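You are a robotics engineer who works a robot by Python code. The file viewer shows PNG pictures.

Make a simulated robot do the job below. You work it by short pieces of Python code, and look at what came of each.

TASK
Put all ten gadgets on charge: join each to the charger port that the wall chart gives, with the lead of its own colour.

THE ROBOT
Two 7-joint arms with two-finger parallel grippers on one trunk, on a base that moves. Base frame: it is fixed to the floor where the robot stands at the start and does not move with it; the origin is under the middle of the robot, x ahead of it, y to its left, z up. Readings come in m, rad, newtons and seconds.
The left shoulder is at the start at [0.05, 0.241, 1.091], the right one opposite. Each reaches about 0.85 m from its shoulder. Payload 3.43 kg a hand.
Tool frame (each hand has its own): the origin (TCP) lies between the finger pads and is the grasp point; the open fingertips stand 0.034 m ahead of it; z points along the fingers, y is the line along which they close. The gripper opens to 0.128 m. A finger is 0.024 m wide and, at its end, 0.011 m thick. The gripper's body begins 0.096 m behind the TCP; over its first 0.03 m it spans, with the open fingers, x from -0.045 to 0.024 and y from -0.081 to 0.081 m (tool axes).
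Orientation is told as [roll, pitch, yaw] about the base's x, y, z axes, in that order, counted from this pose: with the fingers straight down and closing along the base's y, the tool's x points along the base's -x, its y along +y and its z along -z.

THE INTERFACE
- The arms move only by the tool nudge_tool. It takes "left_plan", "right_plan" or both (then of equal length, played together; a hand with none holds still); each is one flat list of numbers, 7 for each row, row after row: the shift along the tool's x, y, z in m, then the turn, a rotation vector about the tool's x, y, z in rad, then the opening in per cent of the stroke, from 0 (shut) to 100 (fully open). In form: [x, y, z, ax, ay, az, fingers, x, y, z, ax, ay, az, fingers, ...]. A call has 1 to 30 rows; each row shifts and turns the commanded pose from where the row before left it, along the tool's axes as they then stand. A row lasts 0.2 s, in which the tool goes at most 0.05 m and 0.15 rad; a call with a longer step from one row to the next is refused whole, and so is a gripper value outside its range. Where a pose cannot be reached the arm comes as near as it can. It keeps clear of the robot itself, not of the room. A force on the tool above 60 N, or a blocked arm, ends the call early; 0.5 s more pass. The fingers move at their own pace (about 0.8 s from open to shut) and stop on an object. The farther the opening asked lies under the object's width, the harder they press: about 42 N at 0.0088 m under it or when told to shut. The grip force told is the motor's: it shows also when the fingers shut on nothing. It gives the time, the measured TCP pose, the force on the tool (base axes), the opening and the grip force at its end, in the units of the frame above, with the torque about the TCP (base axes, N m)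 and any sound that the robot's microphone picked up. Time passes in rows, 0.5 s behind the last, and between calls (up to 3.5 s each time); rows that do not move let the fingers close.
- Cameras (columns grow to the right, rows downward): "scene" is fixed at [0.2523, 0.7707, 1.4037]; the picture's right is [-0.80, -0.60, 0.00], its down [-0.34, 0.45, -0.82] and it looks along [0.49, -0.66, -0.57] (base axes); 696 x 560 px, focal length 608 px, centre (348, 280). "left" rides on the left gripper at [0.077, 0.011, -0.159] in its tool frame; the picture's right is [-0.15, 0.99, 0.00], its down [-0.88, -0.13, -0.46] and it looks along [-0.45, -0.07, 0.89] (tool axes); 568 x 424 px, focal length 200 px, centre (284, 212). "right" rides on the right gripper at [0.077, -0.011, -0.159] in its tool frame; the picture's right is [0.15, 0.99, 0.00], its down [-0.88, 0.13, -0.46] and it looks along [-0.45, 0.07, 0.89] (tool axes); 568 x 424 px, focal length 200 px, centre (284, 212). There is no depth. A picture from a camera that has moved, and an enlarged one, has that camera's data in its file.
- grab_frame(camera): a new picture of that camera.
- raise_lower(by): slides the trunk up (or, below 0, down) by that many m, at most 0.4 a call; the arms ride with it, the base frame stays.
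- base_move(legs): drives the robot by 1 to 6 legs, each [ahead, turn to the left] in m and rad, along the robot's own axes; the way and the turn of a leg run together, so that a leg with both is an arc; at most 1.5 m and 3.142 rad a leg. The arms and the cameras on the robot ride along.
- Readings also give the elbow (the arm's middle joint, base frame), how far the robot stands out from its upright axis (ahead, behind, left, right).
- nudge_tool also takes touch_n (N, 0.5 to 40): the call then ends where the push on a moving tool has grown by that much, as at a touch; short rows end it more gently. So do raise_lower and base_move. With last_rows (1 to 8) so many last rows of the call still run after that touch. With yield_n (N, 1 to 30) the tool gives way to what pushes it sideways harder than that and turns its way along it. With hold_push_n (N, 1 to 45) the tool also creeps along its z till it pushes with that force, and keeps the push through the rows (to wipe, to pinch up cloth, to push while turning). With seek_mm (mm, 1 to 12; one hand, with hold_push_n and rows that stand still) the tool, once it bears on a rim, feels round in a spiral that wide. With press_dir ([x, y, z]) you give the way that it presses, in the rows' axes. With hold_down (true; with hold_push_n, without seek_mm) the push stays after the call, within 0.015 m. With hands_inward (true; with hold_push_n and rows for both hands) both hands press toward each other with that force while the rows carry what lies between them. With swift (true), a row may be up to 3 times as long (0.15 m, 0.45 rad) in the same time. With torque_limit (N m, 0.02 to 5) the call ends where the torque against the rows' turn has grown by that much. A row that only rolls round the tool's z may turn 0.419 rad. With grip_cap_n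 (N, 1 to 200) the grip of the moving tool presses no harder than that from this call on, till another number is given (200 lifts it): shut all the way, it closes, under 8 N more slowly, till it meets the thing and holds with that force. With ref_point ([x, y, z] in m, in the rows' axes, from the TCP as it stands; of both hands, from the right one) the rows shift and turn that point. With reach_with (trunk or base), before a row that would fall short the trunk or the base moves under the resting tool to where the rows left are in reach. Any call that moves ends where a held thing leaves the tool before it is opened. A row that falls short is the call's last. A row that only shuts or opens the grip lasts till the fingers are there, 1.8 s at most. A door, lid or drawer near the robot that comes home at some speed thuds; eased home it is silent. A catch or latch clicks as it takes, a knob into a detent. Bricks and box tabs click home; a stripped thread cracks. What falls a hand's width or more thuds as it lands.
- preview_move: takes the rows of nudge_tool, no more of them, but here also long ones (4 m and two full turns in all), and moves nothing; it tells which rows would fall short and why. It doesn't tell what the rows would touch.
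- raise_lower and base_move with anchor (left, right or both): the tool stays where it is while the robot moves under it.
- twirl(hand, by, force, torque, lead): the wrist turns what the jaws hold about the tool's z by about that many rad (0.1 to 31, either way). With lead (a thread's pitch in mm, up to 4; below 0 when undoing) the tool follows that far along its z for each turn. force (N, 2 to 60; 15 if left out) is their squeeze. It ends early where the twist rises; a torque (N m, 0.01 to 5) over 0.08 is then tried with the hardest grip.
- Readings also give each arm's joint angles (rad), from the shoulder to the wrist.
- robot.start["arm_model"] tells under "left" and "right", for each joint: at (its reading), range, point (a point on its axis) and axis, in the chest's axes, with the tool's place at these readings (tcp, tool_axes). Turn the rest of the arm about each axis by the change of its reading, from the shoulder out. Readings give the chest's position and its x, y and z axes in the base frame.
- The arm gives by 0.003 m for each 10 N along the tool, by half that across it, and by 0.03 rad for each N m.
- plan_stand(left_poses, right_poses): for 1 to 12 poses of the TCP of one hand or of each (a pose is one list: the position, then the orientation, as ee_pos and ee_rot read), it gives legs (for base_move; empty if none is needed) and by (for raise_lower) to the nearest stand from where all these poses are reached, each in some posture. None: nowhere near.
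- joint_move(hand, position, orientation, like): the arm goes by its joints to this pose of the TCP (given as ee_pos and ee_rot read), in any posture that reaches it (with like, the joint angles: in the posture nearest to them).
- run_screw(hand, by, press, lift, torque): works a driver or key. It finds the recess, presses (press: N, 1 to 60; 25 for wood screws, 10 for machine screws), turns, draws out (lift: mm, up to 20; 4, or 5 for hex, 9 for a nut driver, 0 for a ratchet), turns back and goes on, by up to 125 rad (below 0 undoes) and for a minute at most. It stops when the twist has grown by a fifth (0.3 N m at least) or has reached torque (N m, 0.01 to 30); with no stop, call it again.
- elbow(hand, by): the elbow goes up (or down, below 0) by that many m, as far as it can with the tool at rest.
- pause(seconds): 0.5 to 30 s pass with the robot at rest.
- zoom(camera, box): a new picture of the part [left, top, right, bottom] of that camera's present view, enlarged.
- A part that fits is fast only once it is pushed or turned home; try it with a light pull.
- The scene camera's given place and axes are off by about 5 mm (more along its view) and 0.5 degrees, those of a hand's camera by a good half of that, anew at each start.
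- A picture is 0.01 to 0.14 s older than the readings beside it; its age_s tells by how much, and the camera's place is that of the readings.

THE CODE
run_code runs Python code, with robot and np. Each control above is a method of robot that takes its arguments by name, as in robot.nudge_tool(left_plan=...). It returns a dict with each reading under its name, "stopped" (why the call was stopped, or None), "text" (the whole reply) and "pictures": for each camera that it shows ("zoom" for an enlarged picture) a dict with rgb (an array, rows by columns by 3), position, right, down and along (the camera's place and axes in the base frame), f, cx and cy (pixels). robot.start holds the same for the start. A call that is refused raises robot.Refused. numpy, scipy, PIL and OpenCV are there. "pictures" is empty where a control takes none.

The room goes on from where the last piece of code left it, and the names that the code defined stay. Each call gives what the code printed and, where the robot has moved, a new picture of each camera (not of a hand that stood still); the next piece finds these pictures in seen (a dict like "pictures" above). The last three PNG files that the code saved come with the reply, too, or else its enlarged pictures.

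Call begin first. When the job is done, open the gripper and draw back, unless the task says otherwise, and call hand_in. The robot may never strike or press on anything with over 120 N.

Request:
begin()

```text
The code runs in /workdir/runs/start0.
clock: 0.0
left_ee_pos: [0.4223, 0.2376, 1.0895]
left_ee_rot: [-0.001, 0.001, 0.001]
left_force: [0.5, 0.3, -0.4]
left_wrist_torque: [0.02, 0.0, 0.03]
left_gripper_width: 0.1281
left_grip_force: 0.1
left_joint angles: [2.063, 0.81, -1.475, 1.67, -1.161, 1.97, -2.178]
left_elbow: [0.2486, 0.4526, 1.1997]
right_ee_pos: [0.5848, -0.1699, 1.1231]
right_ee_rot: [0.0, 0.0, 0.001]
right_force: [0.0, 0.2, -0.4]
right_wrist_torque: [-0.04, 0.02, -0.03]
right_gripper_width: 0.1281
right_grip_force: 0.0
right_joint angles: [2.112, -0.326, 1.929, 0.447, -1.95, -1.958, -0.103]
right_elbow: [0.3109, -0.1613, 1.2391]
trunk travel left (down, up): [-0.262, 0.139]
robot x, y, heading: [-0.0041, 0.0007, -0.004]
stands out: [0.631, 0.28, 0.517, 0.305]
chest position: [-0.0006, 0.0007, 1.0914]
chest axes: [[1.0, 0.0, 0.0], [0.0, 1.0, 0.0], [0.0, 0.0, 1.0]]
at 0 s; pictures: scene, right, left
```

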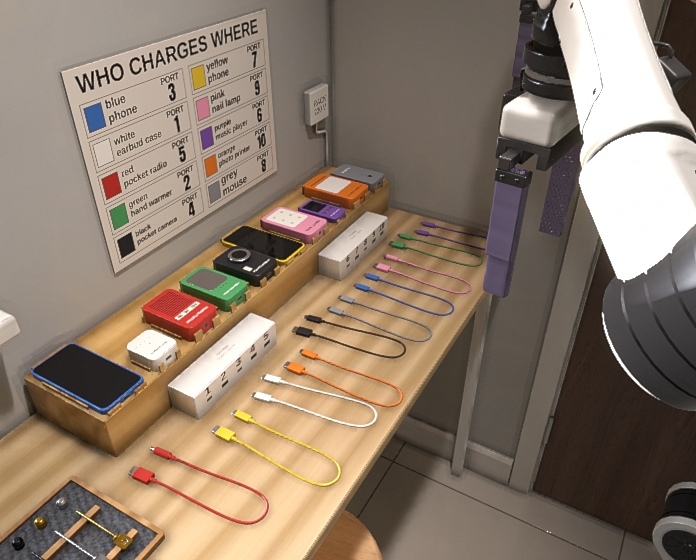

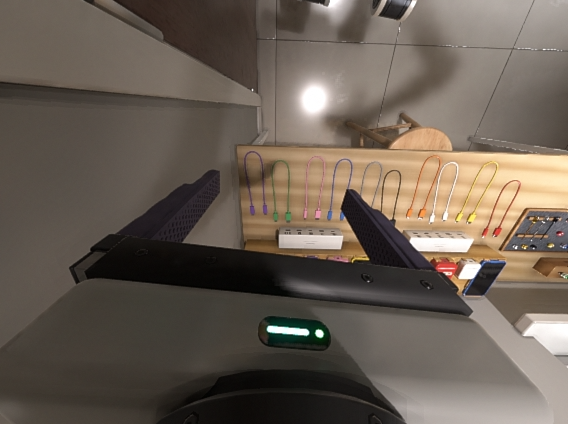

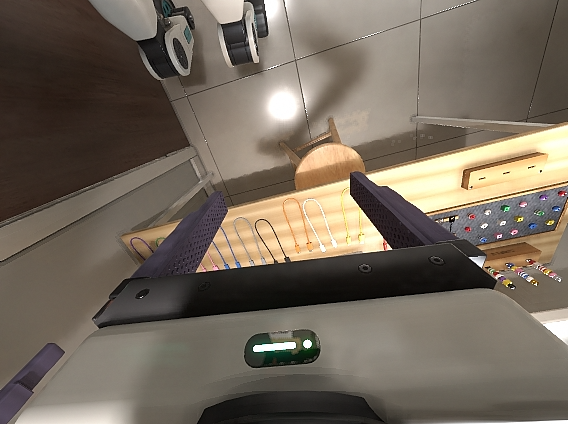

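```python
import numpy as np, json
from PIL import Image
print(robot.start.keys())
for k,v in robot.start.items():
    if k not in('pictures','text'): print(k, v)
for k,v in robot.start['pictures'].items():
    print(k,{a:b for a,b in v.items() if a!='rgb'})
r=robot.zoom(camera='scene',box=[50,0,300,280])
print(r['text'])
r=robot.zoom(camera='scene',box=[20,260,300,480])
r=robot.zoom(camera='scene',box=[200,150,420,330])
```

```text
dict_keys(['stopped', 'text', 'clock', 'left_ee_pos', 'left_ee_rot', 'left_force', 'left_wrist_torque', 'left_gripper_width', 'left_grip_force', 'left_joint angles', 'left_elbow', 'right_ee_pos', 'right_ee_rot', 'right_force', 'right_wrist_torque', 'right_gripper_width', 'right_grip_force', 'right_joint angles', 'right_elbow', 'trunk travel left (down, up)', 'robot x, y, heading', 'stands out', 'chest position', 'chest axes', 'pictures', 'arm_model'])
stopped None
clock 0.0
left_ee_pos [0.4223, 0.2376, 1.0895]
left_ee_rot [-0.001, 0.001, 0.001]
left_force [0.5, 0.3, -0.4]
left_wrist_torque [0.02, 0.0, 0.03]
left_gripper_width 0.1281
left_grip_force 0.1
left_joint angles [2.063, 0.81, -1.475, 1.67, -1.161, 1.97, -2.178]
left_elbow [0.2486, 0.4526, 1.1997]
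right_ee_pos [0.5848, -0.1699, 1.1231]
right_ee_rot [0.0, 0.0, 0.001]
right_force [0.0, 0.2, -0.4]
right_wrist_torque [-0.04, 0.02, -0.03]
right_gripper_width 0.1281
right_grip_force 0.0
right_joint angles [2.112, -0.326, 1.929, 0.447, -1.95, -1.958, -0.103]
right_elbow [0.3109, -0.1613, 1.2391]
trunk travel left (down, up) [-0.262, 0.139]
robot x, y, heading [-0.0041, 0.0007, -0.004]
stands out [0.631, 0.28, 0.517, 0.305]
chest position [-0.0006, 0.0007, 1.0914]
chest axes [[1.0, 0.0, 0.0], [0.0, 1.0, 0.0], [0.0, 0.0, 1.0]]
arm_model {'left': {'at': [2.0628, 0.80948, -1.47498, 1.66976, -1.16117, 1.97065, -2.17869], 'range': [[-1.15192, 2.96706], [-0.40143, 2.56563], [-2.56563, 2.56563], [0.03491, 2.51327], [-2.86234, 2.86234], [-2.00713, 2.00713], [-3.00197, 3.00197]], 'point': [[0.05, 0.1767, 0.0], [0.05, 0.2411, 0.0], [0.1066, 0.3085, 0.0303], [0.2503, 0.4518, 0.1095], [0.3142, 0.3924, 0.1543], [0.4217, 0.2384, 0.234], [0.4217, 0.2383, 0.179]], 'axis': [[0.0, -1.0, 0.0], [-0.4723, 0.0, 0.8814], [-0.6081, -0.7239, -0.3259], [0.5312, -0.066, -0.8447], [-0.527, 0.7549, -0.3904], [0.8201, 0.5723, -0.0005], [-0.0002, 0.0012, 1.0]], 'slides': [False, False, False, False, False, False, False], 'tcp': [0.4217, 0.2381, -0.002], 'tool_axes': [[-1.0, -0.0014, -0.0002], [-0.0014, 1.0, -0.0012], [0.0002, -0.0012, -1.0]]}, 'right': {'at': [2.11255, -0.32568, 1.92894, 0.4468, -1.94988, -1.95808, -0.10263], 'range': [[-1.15192, 2.96706], [-0.40143, 2.56563], [-2.56563, 2.56563], [0.03491, 2.51327], [-2.86234, 2.86234], [-2.00713, 2.00713], [-3.00197, 3.00197]], 'point': [[0.05, -0.1768, 0.0], [0.05, -0.2412, 0.0], [0.1255, -0.2114, 0.0454], [0.3104, -0.1597, 0.1485], [0.3979, -0.15, 0.1916], [0.5858, -0.1694, 0.2687], [0.5858, -0.1694, 0.2137]], 'axis': [[0.0, -1.0, 0.0], [0.5157, 0.0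, -0.8568], [0.8117, 0.32, 0.4886], [0.3869, 0.3321, -0.8603], [0.9211, -0.0948, 0.3776], [-0.1025, -0.9947, 0.0001], [0.0, -0.0001, -1.0]], 'slides': [False, False, False, False, False, False, False], 'tcp': [0.5858, -0.1694, 0.0327], 'tool_axes': [[-1.0, -0.0001, 0.0], [-0.0001, 1.0, -0.0001], [0.0, -0.0001, -1.0]]}}
scene {'position': array([0.2523, 0.7707, 1.4037]), 'right': array([-0.8019, -0.5974,  0.    ]), 'down': array([-0.3381,  0.4538, -0.8245]), 'along': array([ 0.4925, -0.6612, -0.5659]), 'f': 608.3, 'cx': 348.0, 'cy': 280.0, 'age_s': 0.032}
right {'position': array([ 0.5094, -0.1801,  1.282 ]), 'right': array([-0.1482,  0.9889,  0.    ]), 'down': array([0.8808, 0.132 , 0.4546]), 'along': array([ 0.4496,  0.0673, -0.8907]), 'f': 200.4, 'cx': 284.0, 'cy': 212.0, 'age_s': 0.047}
left {'position': array([0.3446, 0.2485, 1.2469]), 'right': array([ 0.146 ,  0.9893, -0.0014]), 'down': array([ 0.8811, -0.1294,  0.4549]), 'along': array([ 0.4498, -0.0676, -0.8905]), 'f': 200.4, 'cx': 284.0, 'cy': 212.0, 'age_s': 0.038}
2.00 times; it has an f, cx and cy of its own
at 0 s; pictures: 002_zoom.png, 003_zoom.png, 004_zoom.png
```

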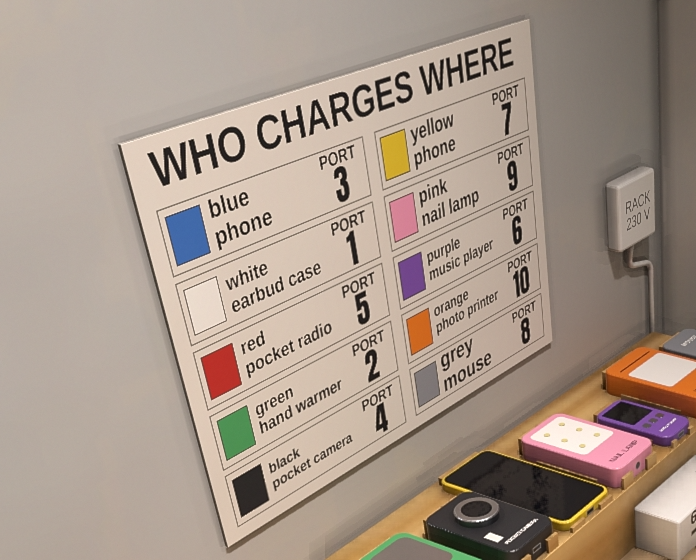

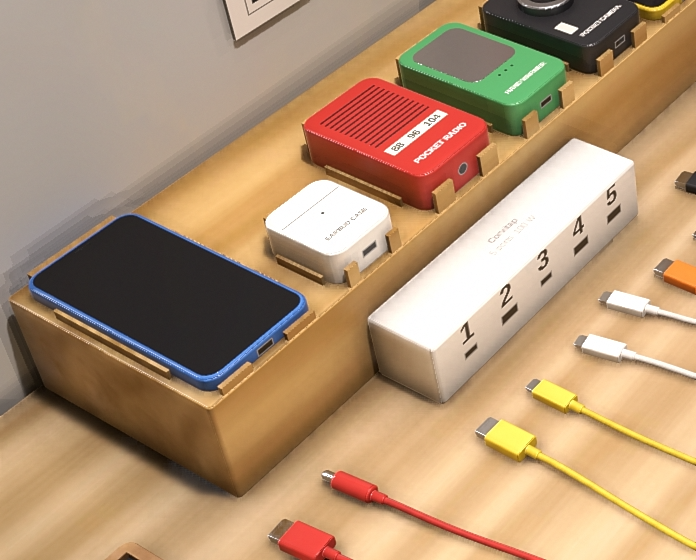

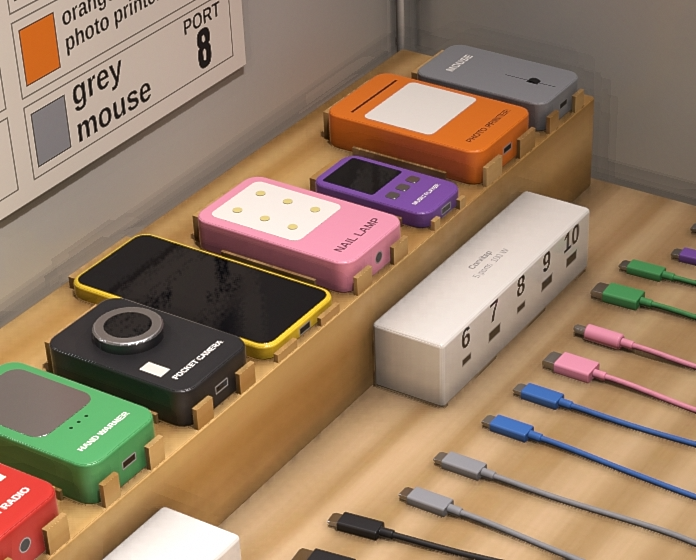

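```python
S0=robot.start['pictures']
def ray(p,u,v):
    d=np.array(p['along'])+np.array(p['right'])*(u-p['cx'])/p['f']+np.array(p['down'])*(v-p['cy'])/p['f']
    return np.array(p['position']),d/np.linalg.norm(d)
def tri(*obs):
    A=np.zeros((3,3));b=np.zeros(3);rs=[ray(*o) for o in obs]
    for o,d in rs:
        M=np.eye(3)-np.outer(d,d);A+=M;b+=M@o
    x=np.linalg.solve(A,b)
    return x,[round(float(np.linalg.norm(np.cross(x-o,d))),4) for o,d in rs]
def onz(p,u,v,z):
    o,d=ray(p,u,v);return o+d*(z-o[2])/d[2]
def onx(p,u,v,x):
    o,d=ray(p,u,v);return o+d*(x-o[0])/d[0]
def proj(p,X):
    d=np.array(X)-p['position'];z=d@p['along']
    return np.array([p['cx']+p['f']*(d@p['right'])/z,p['cy']+p['f']*(d@p['down'])/z])
np.set_printoptions(precision=4,suppress=True,linewidth=160)
print(tri((S0['scene'],141,476),(S0['right'],497,232)))
print(tri((S0['scene'],162,454),(S0['right'],486,231)))
print(tri((S0['scene'],224,434),(S0['right'],471,218)))
print(tri((S0['scene'],399,244),(S0['right'],289,216)))
r=robot.zoom(camera='scene',box=[110,380,290,510])
r=robot.zoom(camera='scene',box=[230,280,400,420])
r=robot.zoom(camera='scene',box=[330,200,500,320])
```

```text
(array([0.7531, 0.5289, 0.7575]), [0.0074, 0.0074])
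(array([0.7556, 0.4914, 0.7598]), [0.0092, 0.0092])
(array([0.7182, 0.4182, 0.759 ]), [0.0072, 0.0072])
(array([ 0.7846, -0.1238,  0.7745]), [0.0075, 0.0075])
at 0 s; pictures: 005_zoom.png, 006_zoom.png, 007_zoom.png
```

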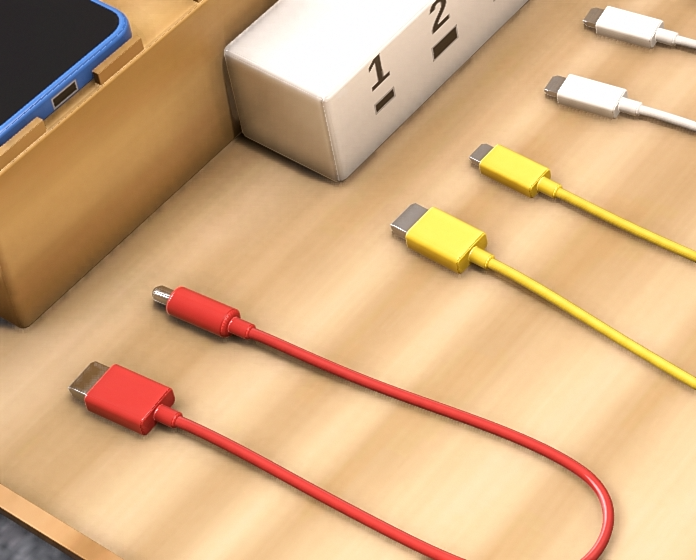

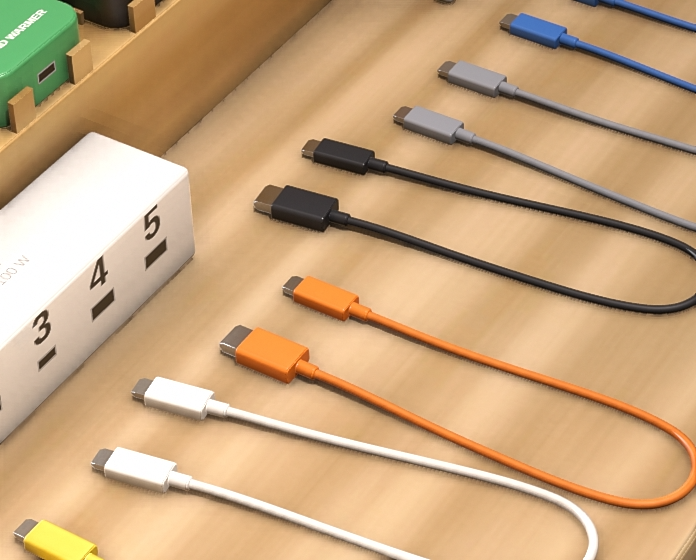

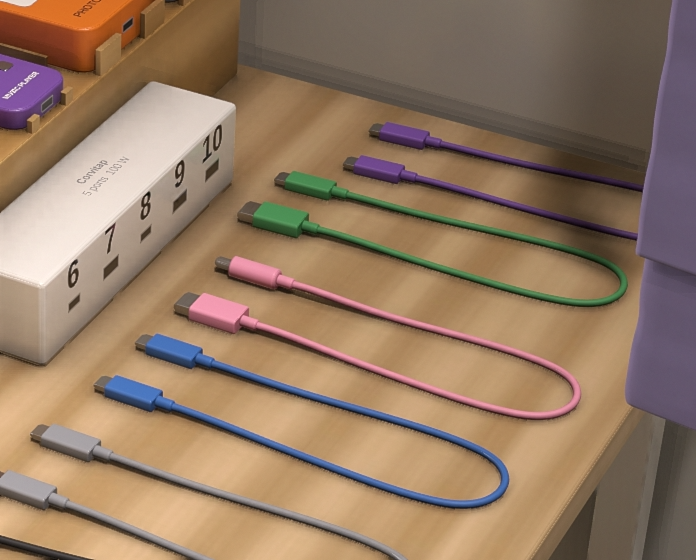

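```python
R=S0['right'];L=S0['left'];Sc=S0['scene']
print('table edge',onz(R,237,145,0.75),onz(R,567,156,0.75),onz(L,122,236,0.75),onz(L,567,123,0.75),onz(Sc,312,558,0.75),onz(Sc,485,292,0.75))
print('stool',tri((R,421,127),(L,328,143)))
for z in (0.42,0.45,0.5): print(z,onz(R,421,127,z),onz(L,328,143,z),onz(L,296,170,z),onz(L,365,165,z))
print('stool feet',onz(L,279,145,0),onz(L,331,118,0),onz(R,346,122,0),onz(R,402,113,0))
print('wall floor',onz(L,150,70,0),onz(L,195,150,0),onz(R,257,20,0),onz(R,258,100,0), onz(Sc,530,490,0),onz(Sc,690,540,0))
print('leg',onz(Sc,457,474,0),onz(L,413,119,0))
print('wheels',onz(L,175,70,0.1),onz(L,240,62,0.1),onz(R,395,15,0.1),onz(R,315,3,0.1))
r=robot.zoom(camera='left',box=[100,0,400,224])
r=robot.zoom(camera='right',box=[220,120,400,270])
r=robot.zoom(camera='right',box=[388,140,568,290])
```

```text
table edge [ 0.6063 -0.2866  0.75  ] [0.5064 0.5658 0.75  ] [ 0.6049 -0.2769  0.75  ] [0.4648 0.8782 0.75  ] [0.5196 0.4805 0.75  ] [ 0.595  -0.1128  0.75  ]
stool (array([0.4922, 0.4121, 0.3528]), [0.0051, 0.0051])
0.42 [0.4893 0.3667 0.42  ] [0.4855 0.4018 0.42  ] [0.5743 0.2642 0.42  ] [0.595 0.549 0.42 ]
0.45 [0.49   0.3477 0.45  ] [0.4804 0.3962 0.45  ] [0.566  0.2637 0.45  ] [0.5859 0.5381 0.45  ]
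0.5 [0.4911 0.316  0.5   ] [0.4719 0.387  0.5   ] [0.5521 0.2627 0.5   ] [0.5708 0.5199 0.5   ]
stool feet [0.5259 0.1899 0.    ] [0.4245 0.5027 0.    ] [0.519  0.1875 0.    ] [0.4257 0.4916 0.    ]
wall floor [ 0.0646 -0.4073  0.    ] [ 0.4805 -0.3164  0.    ] [ 0.1476 -0.3661  0.    ] [ 0.4832 -0.331   0.    ] [ 0.4765 -0.357   0.    ] [ 0.0951 -0.4569  0.    ]
leg [ 0.6604 -0.2853  0.    ] [0.4972 0.9602 0.    ]
wheels [ 0.1043 -0.2379  0.1   ] [0.1193 0.0733 0.1   ] [0.069  0.2487 0.1   ] [ 0.0834 -0.1086  0.1   ]
at 0 s; pictures: 008_zoom.png, 009_zoom.png, 010_zoom.png
```

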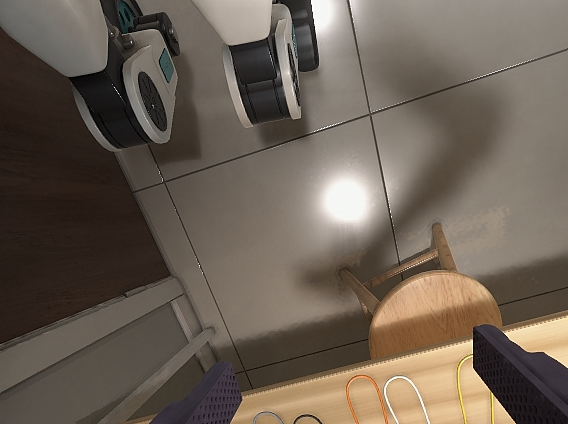

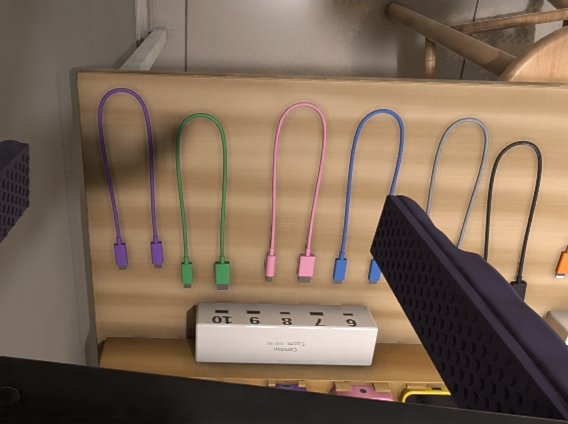

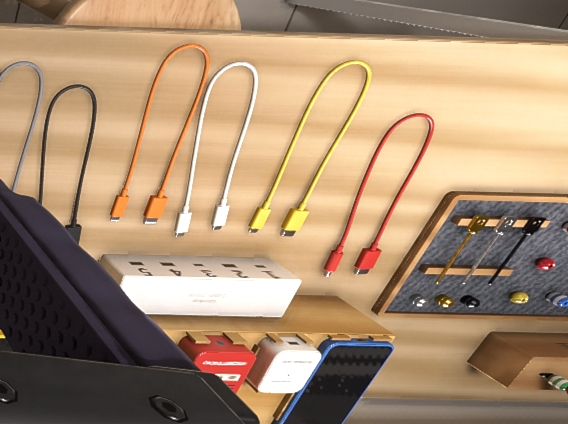

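```python
import time, cv2
from scipy.spatial.transform import Rotation as Ro
R0=np.diag([-1.,1,-1])
def rpy2R(r): return Ro.from_euler('xyz',r).as_matrix()@R0
def R2rpy(M): return Ro.from_matrix(M@R0.T).as_euler('xyz')
ST=dict(robot.start)
GR={'left':100,'right':100}
def upd(r):
    for k,v in r.items():
        if k!='pictures': ST[k]=v
    return r
def pose(h): return np.array(ST[h+'_ee_pos']),rpy2R(ST[h+'_ee_rot'])
def mkrows(p0,M0,p1,M1,g,n):
    rv=Ro.from_matrix(M0.T@M1).as_rotvec()/n
    dR=Ro.from_rotvec(rv).as_matrix();M=M0.copy();out=[]
    for i in range(n):
        out+= list(M.T@(p1-p0)/n)+list(rv)+[g];M=M@dR
    return [float(x) for x in out]
def nsteps(p0,M0,p1,M1,step,rstep):
    return max(1,int(np.ceil(np.linalg.norm(p1-p0)/step-1e-9)),int(np.ceil(np.linalg.norm(Ro.from_matrix(M0.T@M1).as_rotvec())/rstep-1e-9)))
def go(left=None,right=None,step=0.03,rstep=0.1,**kw):
    T={h:t for h,t in(('left',left),('right',right)) if t is not None}
    n=max(nsteps(*pose(h),np.array(t[0]),t[1],step,rstep) for h,t in T.items())
    plans={h+'_plan':mkrows(*pose(h),np.array(t[0]),t[1],GR[h],n) for h,t in T.items()}
    r=upd(robot.nudge_tool(**plans,**kw))
    if r['stopped']: print('STOPPED',r['stopped'])
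    return r
pl,Ml=pose('left');pr,Mr=pose('right')
r=go(left=(pl+[0,0,0.0],rpy2R([0,0.6,0])),right=(np.array([0.45,-0.12,1.10]),rpy2R([0,0.6,0])))
print(r['text'])
print(r['pictures'].keys())
```

```text
clock: 1.1
left_ee_pos: [0.4229, 0.2372, 1.0884]
left_ee_rot: [-0.001, 0.258, 0.002]
left_force: [0.5, -0.3, -0.4]
left_wrist_torque: [0.01, -0.01, 0.0]
left_gripper_width: 0.1281
left_grip_force: 0.1
left_joint angles: [2.171, 0.682, -1.758, 1.422, -0.942, 2.016, -2.318]
left_elbow: [0.2593, 0.4189, 1.2315]
right_ee_pos: [0.537, -0.1515, 1.1153]
right_ee_rot: [0.0, 0.206, 0.0]
right_force: [-0.3, 0.9, 0.3]
right_wrist_torque: [-0.03, -0.02, 0.02]
right_gripper_width: 0.1281
right_grip_force: 0.1
right_joint angles: [2.225, -0.305, 2.515, 0.522, -2.461, -2.016, -0.019]
right_elbow: [0.2935, -0.1594, 1.2584]
right hand out of reach, approached as far as the arm can: row 3 (row 3: joint 3, 6 at its end (1 is at the shoulder); short by 0.009 m and 0.052 rad)
left joints allow a turn about the tool's z of: [0.698, -5.585]
right joints allow a turn about the tool's z of: [2.967, -2.967]
trunk travel left (down, up): [-0.262, 0.139]
robot x, y, heading: [-0.0041, 0.0007, -0.004]
stands out: [0.626, 0.28, 0.489, 0.305]
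chest position: [-0.0006, 0.0006, 1.0915]
chest axes: [[1.0, 0.0, 0.0], [0.0, 1.0, 0.0001], [0.0, -0.0001, 1.0]]
dict_keys([])
at 1 s; pictures: scene, right, left
```

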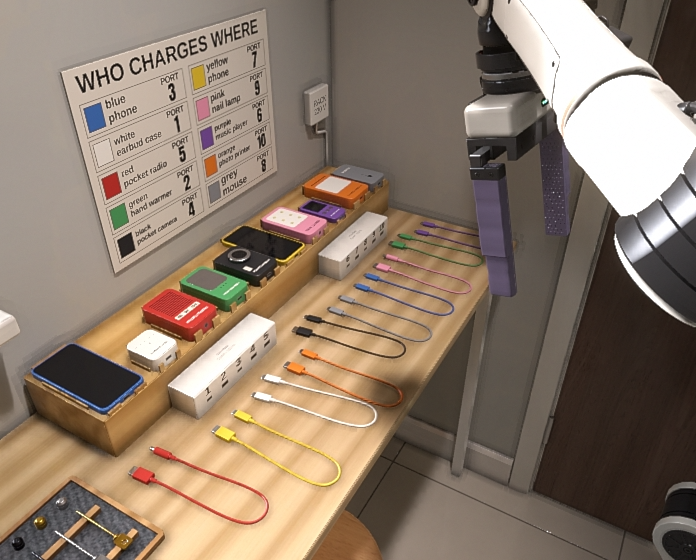

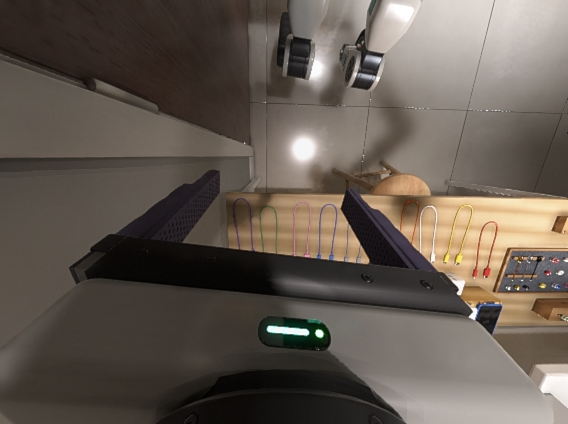

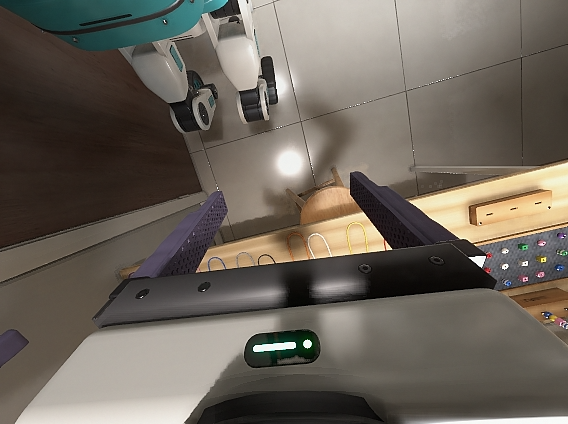

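```python
R=seen['right'];L=seen['left']
print('right wheel front',tri((R,296,77),(L,188,131)))
print('left wheel front',tri((R,364,89),(L,254,121)))
print('left wheel top',tri((R,372,54),(L,247,90)))
print('stool feet',tri((R,333,171),(L,286,190)),tri((R,381,162),(L,332,168)))
zl=robot.zoom(camera='left',box=[60,0,360,224])['pictures']['zoom']
zr=robot.zoom(camera='right',box=[220,0,480,200])['pictures']['zoom']
TH=np.radians(6.9)
def W(u,w,z): return np.array([u*np.cos(TH)-w*np.sin(TH),u*np.sin(TH)+w*np.cos(TH),z])
def U(p): return np.array([p[0]*np.cos(TH)+p[1]*np.sin(TH),-p[0]*np.sin(TH)+p[1]*np.cos(TH),p[2]])
def ps(u,w,z): return [float(x) for x in W(u,w,z)]+[0,0,float(TH)]
r=robot.plan_stand(left_poses=[ps(0.86,0.42,0.85),ps(0.86,0.1,0.85),ps(0.8,0.42,0.785)],right_poses=[ps(0.86,-0.3,0.85),ps(0.86,0.1,0.85),ps(0.8,-0.3,0.785)])
print(r['text'])
```

```text
right wheel front (array([ 0.1977, -0.133 ,  0.4434]), [0.005, 0.005])
left wheel front (array([0.1982, 0.1286, 0.4412]), [0.0037, 0.0037])
left wheel top (array([0.0941, 0.1236, 0.4597]), [0.0023, 0.0023])
stool feet (array([0.5236, 0.1957, 0.0051]), [0.0059, 0.0059]) (array([ 0.4276,  0.4931, -0.0083]), [0.004, 0.004])
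legs: None
by: None
at 1 s; pictures: scene, 013_zoom.png, 014_zoom.png
```

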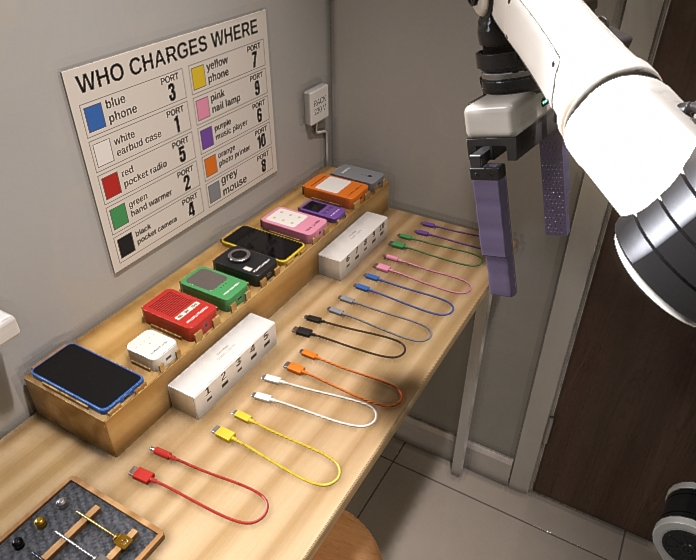

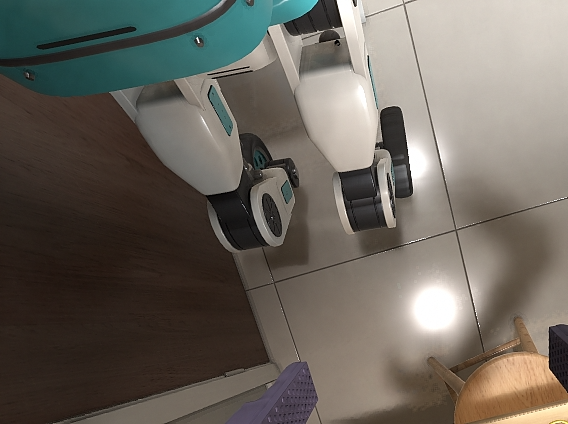

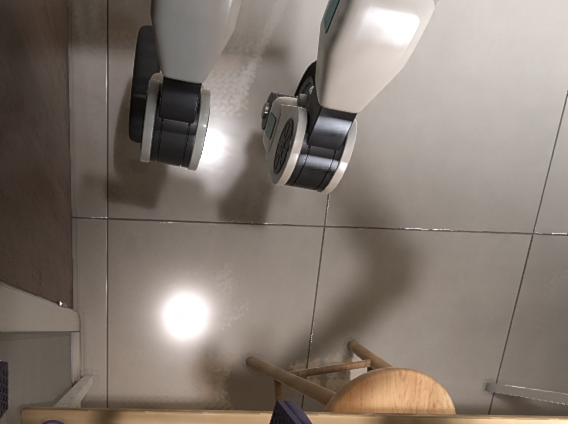

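```python
AM=robot.start['arm_model']
def fk(h,q,full=False):
    m=AM[h];T=np.eye(4);pts=[];axs=[]
    for i in range(7):
        a=np.array(m['axis'][i]);a=a/np.linalg.norm(a);p=np.array(m['point'][i])
        pts.append(T[:3,:3]@p+T[:3,3]);axs.append(T[:3,:3]@a)
        Rr=Ro.from_rotvec(a*(q[i]-m['at'][i])).as_matrix()
        E=np.eye(4);E[:3,:3]=Rr;E[:3,3]=p-Rr@p;T=T@E
    P=T[:3,:3]@np.array(m['tcp'])+T[:3,3];M=T[:3,:3]@np.array(m['tool_axes']).T
    return (P,M,np.array(pts),np.array(axs)) if full else (P,M)
for h in('left','right'):
    P,M=fk(h,ST[h+'_joint angles']);print(P+ST['chest position'],ST[h+'_ee_pos'],R2rpy(M))
def ik(h,P1,M1,q0,it=60):
    q=np.array(q0,float);rg=np.array(AM[h]['range'])
    for k in range(it):
        P,M,pts,axs=fk(h,q,True)
        e=np.r_[P1-P,0.3*Ro.from_matrix(M1@M.T).as_rotvec()]
        if np.linalg.norm(e)<2e-4: return q,True
        J=np.vstack([np.cross(axs,P-pts).T,0.3*axs.T])
        dq=J.T@np.linalg.solve(J@J.T+1e-4*np.eye(6),e)
        dq*=min(1,0.4/np.abs(dq).max())
        q=np.clip(q+dq,rg[:,0]+0.02,rg[:,1]-0.02)
    return q,False
rng=np.random.default_rng(0)
for h,P1 in(('left',[0.52,0.24,-0.27]),('right',[0.52,-0.24,-0.27])):
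    rg=np.array(AM[h]['range']);sol=[]
    for k in range(60):
        q,ok=ik(h,np.array(P1),R0,rng.uniform(rg[:,0],rg[:,1]))
        if ok: sol.append((q,fk(h,q,True)[2][3],np.minimum(q-rg[:,0],rg[:,1]-q).min()))
    sol.sort(key=lambda s:-s[2])
    print(h,len(sol))
    for s in sol[:16]: print(np.round(s[0],2),np.round(s[1],2),round(s[2],2))
```

```text
[0.4219 0.2381 1.0891] [0.4229, 0.2372, 1.0884] [-0.0004  0.2598  0.0014]
[ 0.5362 -0.1511  1.1157] [0.537, -0.1515, 1.1153] [ 0.0015  0.2068 -0.0007]
left 10
[ 1.45  0.74 -1.51  1.51 -1.66  1.55 -2.37] [ 0.29  0.43 -0.03] 0.45
[ 1.38  0.73 -1.39  1.51  1.43 -1.61  0.77] [ 0.29  0.43 -0.04] 0.4
[ 1.9   0.64 -2.19  1.51  1.88 -1.18  0.73] [0.3  0.41 0.07] 0.37
[ 1.93  0.62 -2.23  1.51 -1.23  1.16 -2.42] [0.3  0.41 0.08] 0.33
[ 1.96  0.6  -2.3   1.51  1.96 -1.12  0.71] [0.3  0.4  0.09] 0.27
[ 1.2   0.69 -1.12  1.51 -1.87  1.75 -2.41] [ 0.29  0.42 -0.08] 0.26
[ 2.05  0.52 -2.46  1.51  2.1  -1.02  0.65] [0.3  0.38 0.11] 0.1
[ 1.    0.57 -0.78  1.51  1.03 -1.94  0.65] [ 0.28  0.4  -0.13] 0.07
[ 0.96  0.53 -0.7   1.51 -2.18  1.99 -2.53] [ 0.28  0.39 -0.15] 0.02
[ 2.09  0.47 -2.55  1.51 -0.95  0.97 -2.53] [0.3  0.37 0.13] 0.02
right 19
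[ 1.6   0.73 -1.73  1.51 -1.54  1.44 -2.37] [ 0.29 -0.43  0.  ] 0.57
[ 1.54  0.74 -1.63  1.51 -1.59  1.49 -2.37] [ 0.29 -0.44 -0.01] 0.52
[ 1.82  0.68 -2.06  1.51  1.8  -1.26  0.75] [ 0.3  -0.42  0.05] 0.5
[ 1.85  0.67 -2.1   1.51 -1.32  1.24 -2.4 ] [ 0.3  -0.42  0.06] 0.46
[ 1.91  0.64 -2.2   1.51  1.89 -1.18  0.73] [ 0.3  -0.41  0.07] 0.37
[ 1.92  0.63 -2.22  1.51 -1.24  1.17 -2.42] [ 0.3  -0.41  0.08] 0.35
[ 1.25  0.7  -1.19  1.51 -1.83  1.72 -2.4 ] [ 0.29 -0.43 -0.07] 0.29
[ 1.19  0.68 -1.1   1.51 -1.89  1.77 -2.41] [ 0.29 -0.42 -0.09] 0.24
[ 1.19  0.68 -1.1   1.51 -1.89  1.77 -2.41] [ 0.29 -0.42 -0.09] 0.24
[ 1.08  0.63 -0.93  1.51  1.14 -1.86  0.69] [ 0.29 -0.41 -0.11] 0.15
[ 1.    0.57 -0.78  1.51  1.03 -1.95  0.64] [ 0.28 -0.4  -0.13] 0.06
[ 0.99  0.56 -0.77  1.51 -2.12  1.95 -2.5 ] [ 0.28 -0.4  -0.14] 0.06
[ 0.98  0.56 -0.75  1.51  1.01 -1.96  0.63] [ 0.28 -0.39 -0.14] 0.05
[ 0.96  0.53 -0.7   1.51  0.97 -1.99  0.61] [ 0.28 -0.39 -0.15] 0.02
[ 0.96  0.53 -0.7   1.51  0.97 -1.99  0.61] [ 0.28 -0.39 -0.15] 0.02
[ 0.96  0.53 -0.7   1.51  0.97 -1.99  0.61] [ 0.28 -0.39 -0.15] 0.02
at 1 s; pictures: none, as the robot has not moved
```

```python
r=go(left=([0.45,0.24,1.06],R0),right=([0.56,-0.16,1.10],R0))
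def base(): return np.array(ST['robot x, y, heading'])
def wrap(a): return (a+np.pi)%(2*np.pi)-np.pi
def drive_to(u,w,hd,back=False):
    b=base();t=W(u,w,0)[:2];d=t-b[:2];a=np.arctan2(d[1],d[0]);L=np.linalg.norm(d)
    if back: a=wrap(a+np.pi);L=-L
    legs=[[0,float(wrap(a-b[2]))],[float(L),0],[0,float(wrap(TH+hd-a))]]
    r=upd(robot.base_move(legs=legs));print(legs,r['stopped'],base(),U(np.r_[base()[:2],0]),base()[2]-TH)
    return r
r=drive_to(0.22,0.07,0)
print(r['text'])
```

```text
[[0, 0.42249295314075663], [0.23431812421039794, 0], [0, -0.29806523475314783]] None [0.2117 0.0917 0.117 ] [0.2212 0.0656 0.    ] -0.003427718387608733
clock: 6.2
left_ee_pos: [0.612, 0.3807, 1.0805]
left_ee_rot: [-0.002, 0.171, 0.115]
left_force: [0.4, -0.9, -0.1]
left_wrist_torque: [0.01, -0.01, -0.02]
left_gripper_width: 0.1281
left_grip_force: 0.0
left_joint angles: [2.229, 0.709, -1.829, 1.489, -0.967, 1.911, -2.339]
left_elbow: [0.4108, 0.5461, 1.2357]
right_ee_pos: [0.7625, 0.0046, 1.1147]
right_ee_rot: [0.0, 0.199, 0.111]
right_force: [-1.1, -0.5, 0.8]
right_wrist_torque: [-0.03, -0.02, 0.0]
right_gripper_width: 0.1281
right_grip_force: 0.0
right_joint angles: [2.231, -0.312, 2.506, 0.538, -2.456, -2.004, -0.026]
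right_elbow: [0.5263, -0.028, 1.2612]
trunk travel left (down, up): [-0.262, 0.139]
robot x, y, heading: [0.2117, 0.0917, 0.117]
stands out: [0.626, 0.28, 0.498, 0.305]
chest position: [0.212, 0.0954, 1.0927]
chest axes: [[0.9934, 0.1146, 0.0], [-0.1146, 0.9934, 0.0], [0.0, 0.0, 1.0]]
at 6 s; pictures: scene, right, left
```

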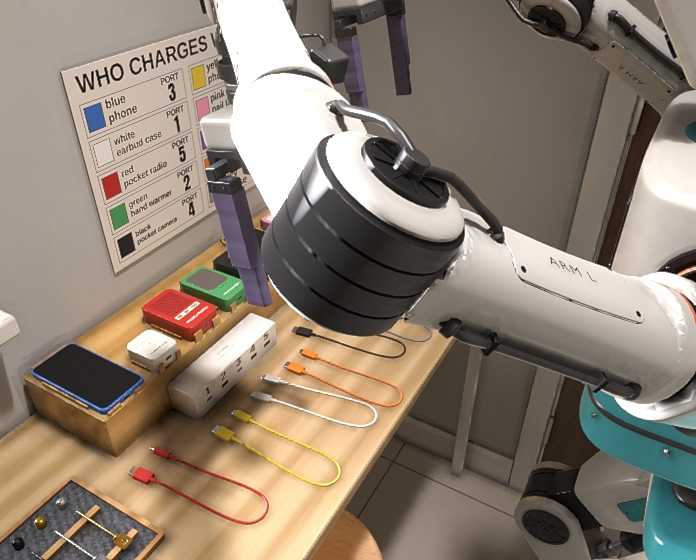

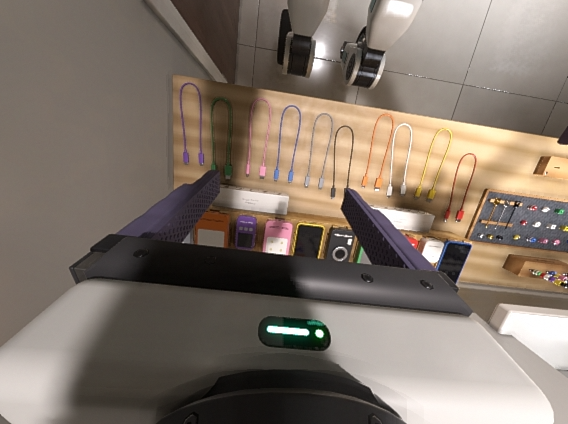

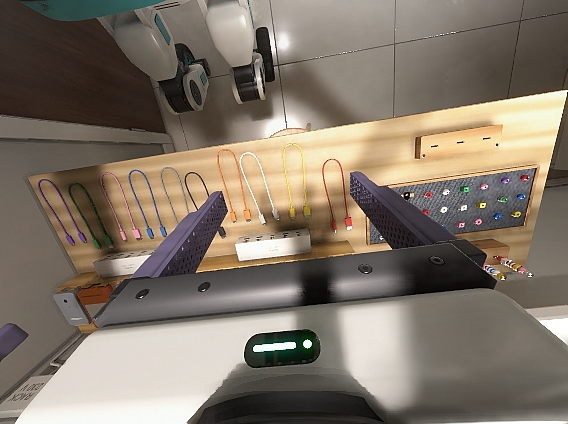

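```python
STD=('clock','left_','right_','trunk travel','robot x','stands out','chest ','left joints allow','right joints allow')
def extra(r):
    for l in r['text'].split('\n'):
        if l.strip() and not l.startswith(STD): print('  >>',l)
def RT(yaw=0,pitch=0,roll=0): return Ro.from_euler('z',TH+yaw).as_matrix()@Ro.from_euler('xy',[roll,pitch]).as_matrix()@R0
def info(h):
    p,M=pose(h);e=R2rpy(Ro.from_euler('z',-TH).as_matrix()@M)
    print(h,'uwz',U(p),'rpy',np.round(e,3),'F',np.round(U(ST[h+'_force']),1),'open',ST[h+'_gripper_width'],'gf',ST[h+'_grip_force'],'elb',np.round(U(ST[h+'_elbow']),3),'q',np.round(ST[h+'_joint angles'],2).tolist())
def go(left=None,right=None,step=0.03,rstep=0.1,preview=False,**kw):
    T={h:t for h,t in(('left',left),('right',right)) if t is not None}
    n=max(nsteps(*pose(h),np.array(t[0]),t[1],step,rstep) for h,t in T.items())
    n=min(n,30)
    plans={h+'_plan':mkrows(*pose(h),np.array(t[0]),t[1],GR[h],n) for h,t in T.items()}
    if preview:
        r=robot.preview_move(**plans);print(r['text']);return r
    r=upd(robot.nudge_tool(**plans,**kw));extra(r)
    return r
go(left=(W(0.70,0.33,0.95),RT()),preview=True)
go(right=(W(0.74,-0.10,0.95),RT()),preview=True)
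```

```text
every row is in reach
right hand would fall short: row 1, 2, 3, 4, 5, 6 (row 1: the arm would meet the robot's body; short by 0.027 m and 0.035 rad; another posture of the arm reaches the last pose; with reach_with the robot looks for a place from which the rows are in reach)
at 6 s; pictures: scene
```

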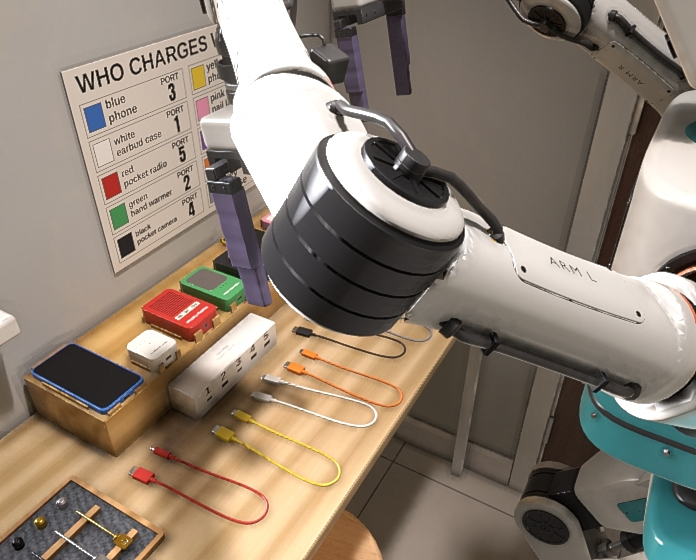

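```python
R2=seen['right'] if 'right' in seen else None
R2=robot.grab_frame(camera='right')['pictures']['right'];L2=robot.grab_frame(camera='left')['pictures']['left']
print('table corner',U(tri((R2,174,76),(L2,26,177))[0]),tri((R2,174,76),(L2,26,177))[1])
print('purple B',U(tri((R2,186,158),(L2,71,241))[0]),'purple A',U(tri((R2,201,158),(L2,83,238))[0]))
print('table end',U(onz(R2,174,76,.75)),U(onz(R2,175,180,.75)))
print('wall/floor', U(onz(R2,238,10,0)),U(onz(R2,236,80,0)))
print('hinge',U(tri((S0['right'],162,38),(R,158,109))[0]),tri((S0['right'],162,38),(R,158,109))[1])
def chest(): return np.array(ST['chest position']),np.array(ST['chest axes']).T
def ikw(h,P,M,q0):
    c,A=chest();return ik(h,A.T@(P-c),A.T@M,q0)
def fkw(h,q):
    c,A=chest();P,M,pts,_=fk(h,q,True);return A@P+c,A@M,(A@pts.T).T+c
q0=np.array(ST['right_joint angles'])
for like in ([1.85,0.3,-2.0,1.0,-1.3,1.3,-2.4],[1.85,0.3,-2.0,1.0,1.8,-1.3,0.75],[1.7,0.0,1.0,1.0,-1.5,-1.5,0]):
    q,ok=ikw('right',W(0.80,-0.08,0.98),RT(),like);print(ok,np.round(q,2))
    for s in np.linspace(0,1,7):
        P,M,pts=fkw('right',q0+(q-q0)*s);print('   ',np.round(U(P),2),np.round(U(pts[3]),2),np.round(U(pts[5]),2))
zr=robot.zoom(camera='right',box=[120,0,380,240])['pictures']['zoom']
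```

```text
table corner [ 0.5713 -0.3557  0.7531] [0.0009, 0.0009]
purple B [ 0.7536 -0.3275  0.7511] purple A [ 0.7492 -0.2903  0.7501]
table end [ 0.5714 -0.3568  0.75  ] [ 0.8112 -0.3564  0.75  ]
wall/floor [ 0.0243 -0.3935  0.    ] [ 0.3425 -0.3807  0.    ]
hinge [ 0.4049 -0.4021  0.9447] [0.0001, 0.0001]
True [ 1.97  0.3  -1.92  1.02 -1.13  1.59 -2.49]
    [ 0.76 -0.09  1.12] [ 0.52 -0.09  1.26] [ 0.81 -0.09  1.35]
    [ 0.87 -0.34  1.22] [ 0.52 -0.13  1.27] [ 0.77 -0.23  1.41]
    [ 0.8  -0.49  1.5 ] [ 0.53 -0.16  1.27] [ 0.69 -0.28  1.49]
    [ 0.69 -0.33  1.75] [ 0.53 -0.18  1.27] [ 0.63 -0.23  1.54]
    [0.73 0.01 1.7 ] [ 0.54 -0.2   1.25] [ 0.64 -0.12  1.53]
    [0.85 0.13 1.33] [ 0.55 -0.22  1.23] [ 0.72 -0.05  1.41]
    [ 0.8  -0.08  0.98] [ 0.55 -0.25  1.2 ] [ 0.8  -0.08  1.22]
True [ 1.96  0.3  -1.91  1.02  2.   -1.59  0.66]
    [ 0.76 -0.09  1.12] [ 0.52 -0.09  1.26] [ 0.81 -0.09  1.35]
    [ 0.81 -0.18  1.18] [ 0.52 -0.13  1.27] [ 0.77 -0.23  1.4 ]
    [ 0.84 -0.26  1.3 ] [ 0.53 -0.16  1.27] [ 0.69 -0.29  1.48]
    [ 0.84 -0.23  1.43] [ 0.53 -0.18  1.26] [ 0.63 -0.24  1.54]
    [ 0.85 -0.11  1.42] [ 0.54 -0.2   1.25] [ 0.64 -0.13  1.53]
    [ 0.86 -0.03  1.22] [ 0.55 -0.22  1.23] [ 0.72 -0.05  1.41]
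    [ 0.8  -0.08  0.98] [ 0.55 -0.25  1.2 ] [ 0.8  -0.08  1.22]
False [ 1.42 -0.38  0.75  1.1  -1.08 -1.99 -0.34]
    [ 0.76 -0.09  1.12] [ 0.52 -0.09  1.26] [ 0.81 -0.09  1.35]
    [ 0.76 -0.12  1.06] [ 0.54 -0.09  1.23] [ 0.83 -0.13  1.29]
    [ 0.77 -0.16  1.02] [ 0.55 -0.09  1.2 ] [ 0.83 -0.18  1.25]
    [ 0.78 -0.19  1.  ] [ 0.56 -0.09  1.17] [ 0.83 -0.21  1.23]
    [ 0.79 -0.21  0.98] [ 0.57 -0.08  1.13] [ 0.82 -0.22  1.22]
    [ 0.8  -0.22  0.98] [ 0.57 -0.08  1.1 ] [ 0.81 -0.21  1.22]
    [ 0.82 -0.21  0.99] [ 0.56 -0.07  1.06] [ 0.8  -0.18  1.22]
at 6 s; pictures: 025_zoom.png
```

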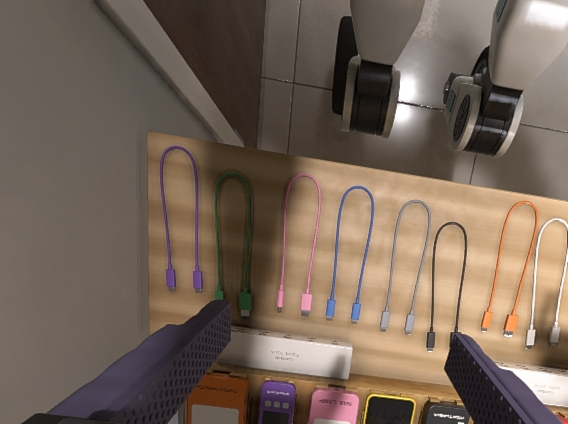

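```python
go(left=(W(0.66,0.40,0.97),RT()))
r=upd(robot.base_move(legs=[[0,0.35]]));extra(r)
info('left');info('right')
q0=np.array(ST['right_joint angles'])
c,A=chest()
for P1 in ([0.58,-0.2,-0.03],[0.60,-0.2,-0.06],[0.62,-0.2,-0.1]):
    q,ok=ik('right',np.array(P1),R0,[1.96,0.3,-1.91,1.02,2.,-1.59,0.66]);print(ok,np.round(q,2))
    for s in np.linspace(0,1,7):
        P,M,pts=fkw('right',q0+(q-q0)*s);print('   ',np.round(U(P),2),np.round(U(pts[3]),2),np.round(U(pts[5]),2))
print('back wall',U(tri((S0['scene'],110,272),(S0['scene'],110,272),(R2,400,290))[0]))
```

```text
left uwz [0.5241 0.5274 0.9698] rpy [ 0.    -0.001  0.342] F [-0.3  0.5 -0.6] open 0.1281 gf 0.0 elb [0.237 0.608 1.173] q [2.13, 1.08, -1.92, 1.78, -1.29, 1.66, -2.46]
right uwz [0.7784 0.1026 1.1144] rpy [-0.     0.199  0.334] F [ 0.4 -0.2 -0.2] open 0.1281 gf 0.1 elb [0.554 0.018 1.259] q [2.23, -0.31, 2.5, 0.53, -2.45, -2.0, -0.02]
True [ 2.07  0.34 -1.89  0.87  2.02 -1.77  0.5 ]
    [0.78 0.1  1.12] [0.55 0.02 1.26] [0.82 0.12 1.35]
    [0.85 0.04 1.19] [ 0.57 -0.02  1.27] [ 0.84 -0.02  1.42]
    [ 0.9  -0.02  1.31] [ 0.58 -0.05  1.28] [ 0.78 -0.1   1.5 ]
    [ 0.88 -0.01  1.42] [ 0.59 -0.07  1.28] [ 0.71 -0.09  1.55]
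    [0.86 0.08 1.41] [ 0.6  -0.09  1.27] [ 0.69 -0.    1.55]
    [0.86 0.13 1.26] [ 0.61 -0.11  1.25] [0.74 0.08 1.45]
    [0.84 0.07 1.06] [ 0.63 -0.13  1.23] [0.84 0.07 1.3 ]
True [ 2.    0.29 -1.91  0.79  2.   -1.73  0.45]
    [0.78 0.1  1.12] [0.55 0.02 1.26] [0.82 0.12 1.35]
    [0.86 0.04 1.18] [ 0.57 -0.02  1.27] [ 0.84 -0.01  1.41]
    [ 0.9  -0.01  1.3 ] [ 0.58 -0.04  1.27] [ 0.79 -0.08  1.49]
    [0.9  0.01 1.39] [ 0.59 -0.06  1.27] [ 0.73 -0.06  1.54]
    [0.88 0.09 1.37] [ 0.6  -0.07  1.26] [0.72 0.02 1.52]
    [0.88 0.14 1.22] [ 0.62 -0.09  1.24] [0.77 0.09 1.42]
    [0.85 0.08 1.03] [ 0.63 -0.12  1.21] [0.85 0.08 1.27]
True [ 1.92  0.25 -1.92  0.69  1.98 -1.67  0.4 ]
    [0.78 0.1  1.12] [0.55 0.02 1.26] [0.82 0.12 1.35]
    [0.86 0.05 1.18] [ 0.57 -0.01  1.26] [ 0.84 -0.    1.41]
    [0.91 0.01 1.28] [ 0.59 -0.04  1.26] [ 0.8  -0.06  1.47]
    [0.91 0.03 1.36] [ 0.6  -0.05  1.26] [ 0.75 -0.04  1.51]
    [0.9  0.11 1.33] [ 0.61 -0.06  1.24] [0.75 0.04 1.49]
    [0.9  0.15 1.18] [ 0.62 -0.08  1.22] [0.8  0.11 1.38]
    [0.87 0.09 0.99] [ 0.64 -0.1   1.19] [0.87 0.09 1.23]
back wall [1.0135 0.2526 0.8901]
at 9 s; pictures: scene, right, left
```

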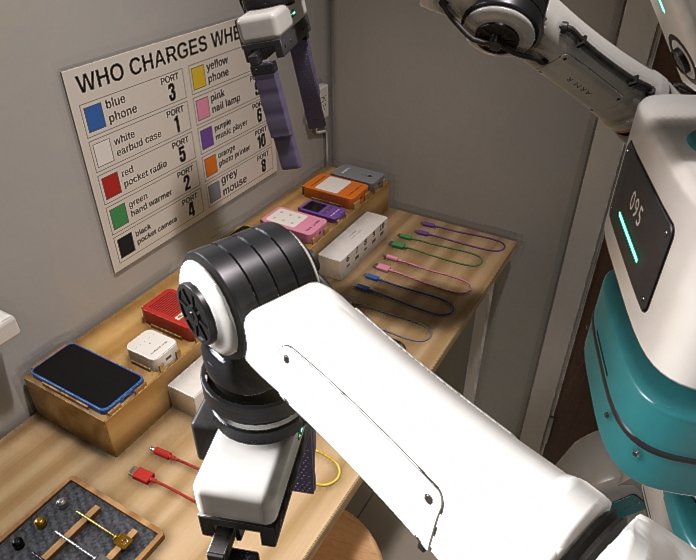

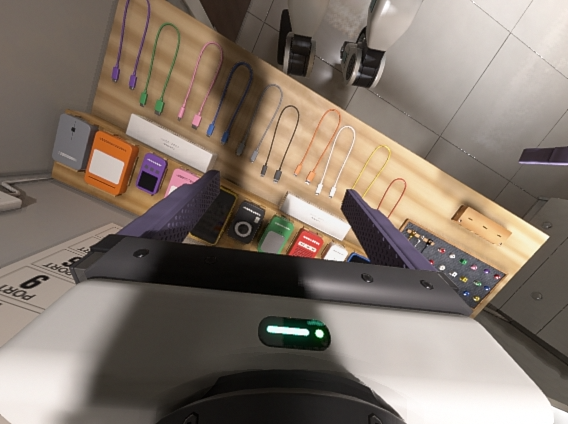

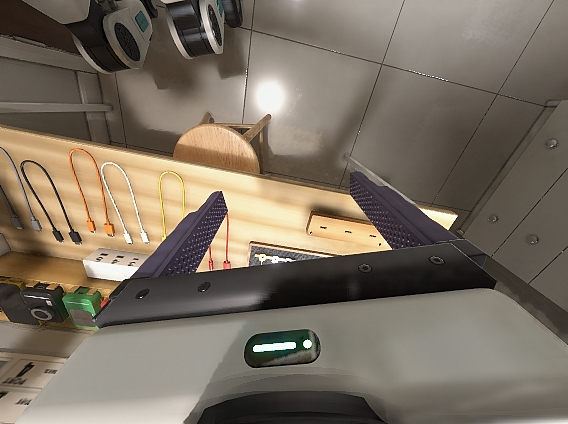

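```python
R3=seen['right']
print('chart corner',U(tri((S0['scene'],277,173),(R3,113,222))[0]),tri((S0['scene'],277,173),(R3,113,222))[1])
r=upd(robot.base_move(legs=[[-0.08,0]]));extra(r)
c,A=chest()
q,ok=ik('right',np.array([0.61,-0.2,-0.07]),R0,[1.96,0.3,-1.91,1.02,2.,-1.59,0.66]);print(ok,q)
P,M,pts=fkw('right',q);print(U(P))
try:
    r=upd(robot.joint_move(hand='right',position=[float(x) for x in P],orientation=[float(x) for x in R2rpy(M)],like=[float(x) for x in q]));extra(r)
except robot.Refused as e: print('refused',e)
info('right')
```

```text
chart corner [ 1.006  -0.1514  0.9023] [0.0037, 0.0037]
True [ 1.974   0.2619 -1.9105  0.7146  1.9956 -1.7197  0.418 ]
[0.7877 0.0547 1.0199]
right uwz [0.7872 0.0546 1.0193] rpy [-0.002 -0.002  0.338] F [ 0.2 -0.2  0.9] open 0.1281 gf 0.1 elb [ 0.556 -0.132  1.207] q [2.0, 0.26, -1.98, 0.73, 2.05, -1.69, 0.41]
at 18 s; pictures: scene, right, left
```

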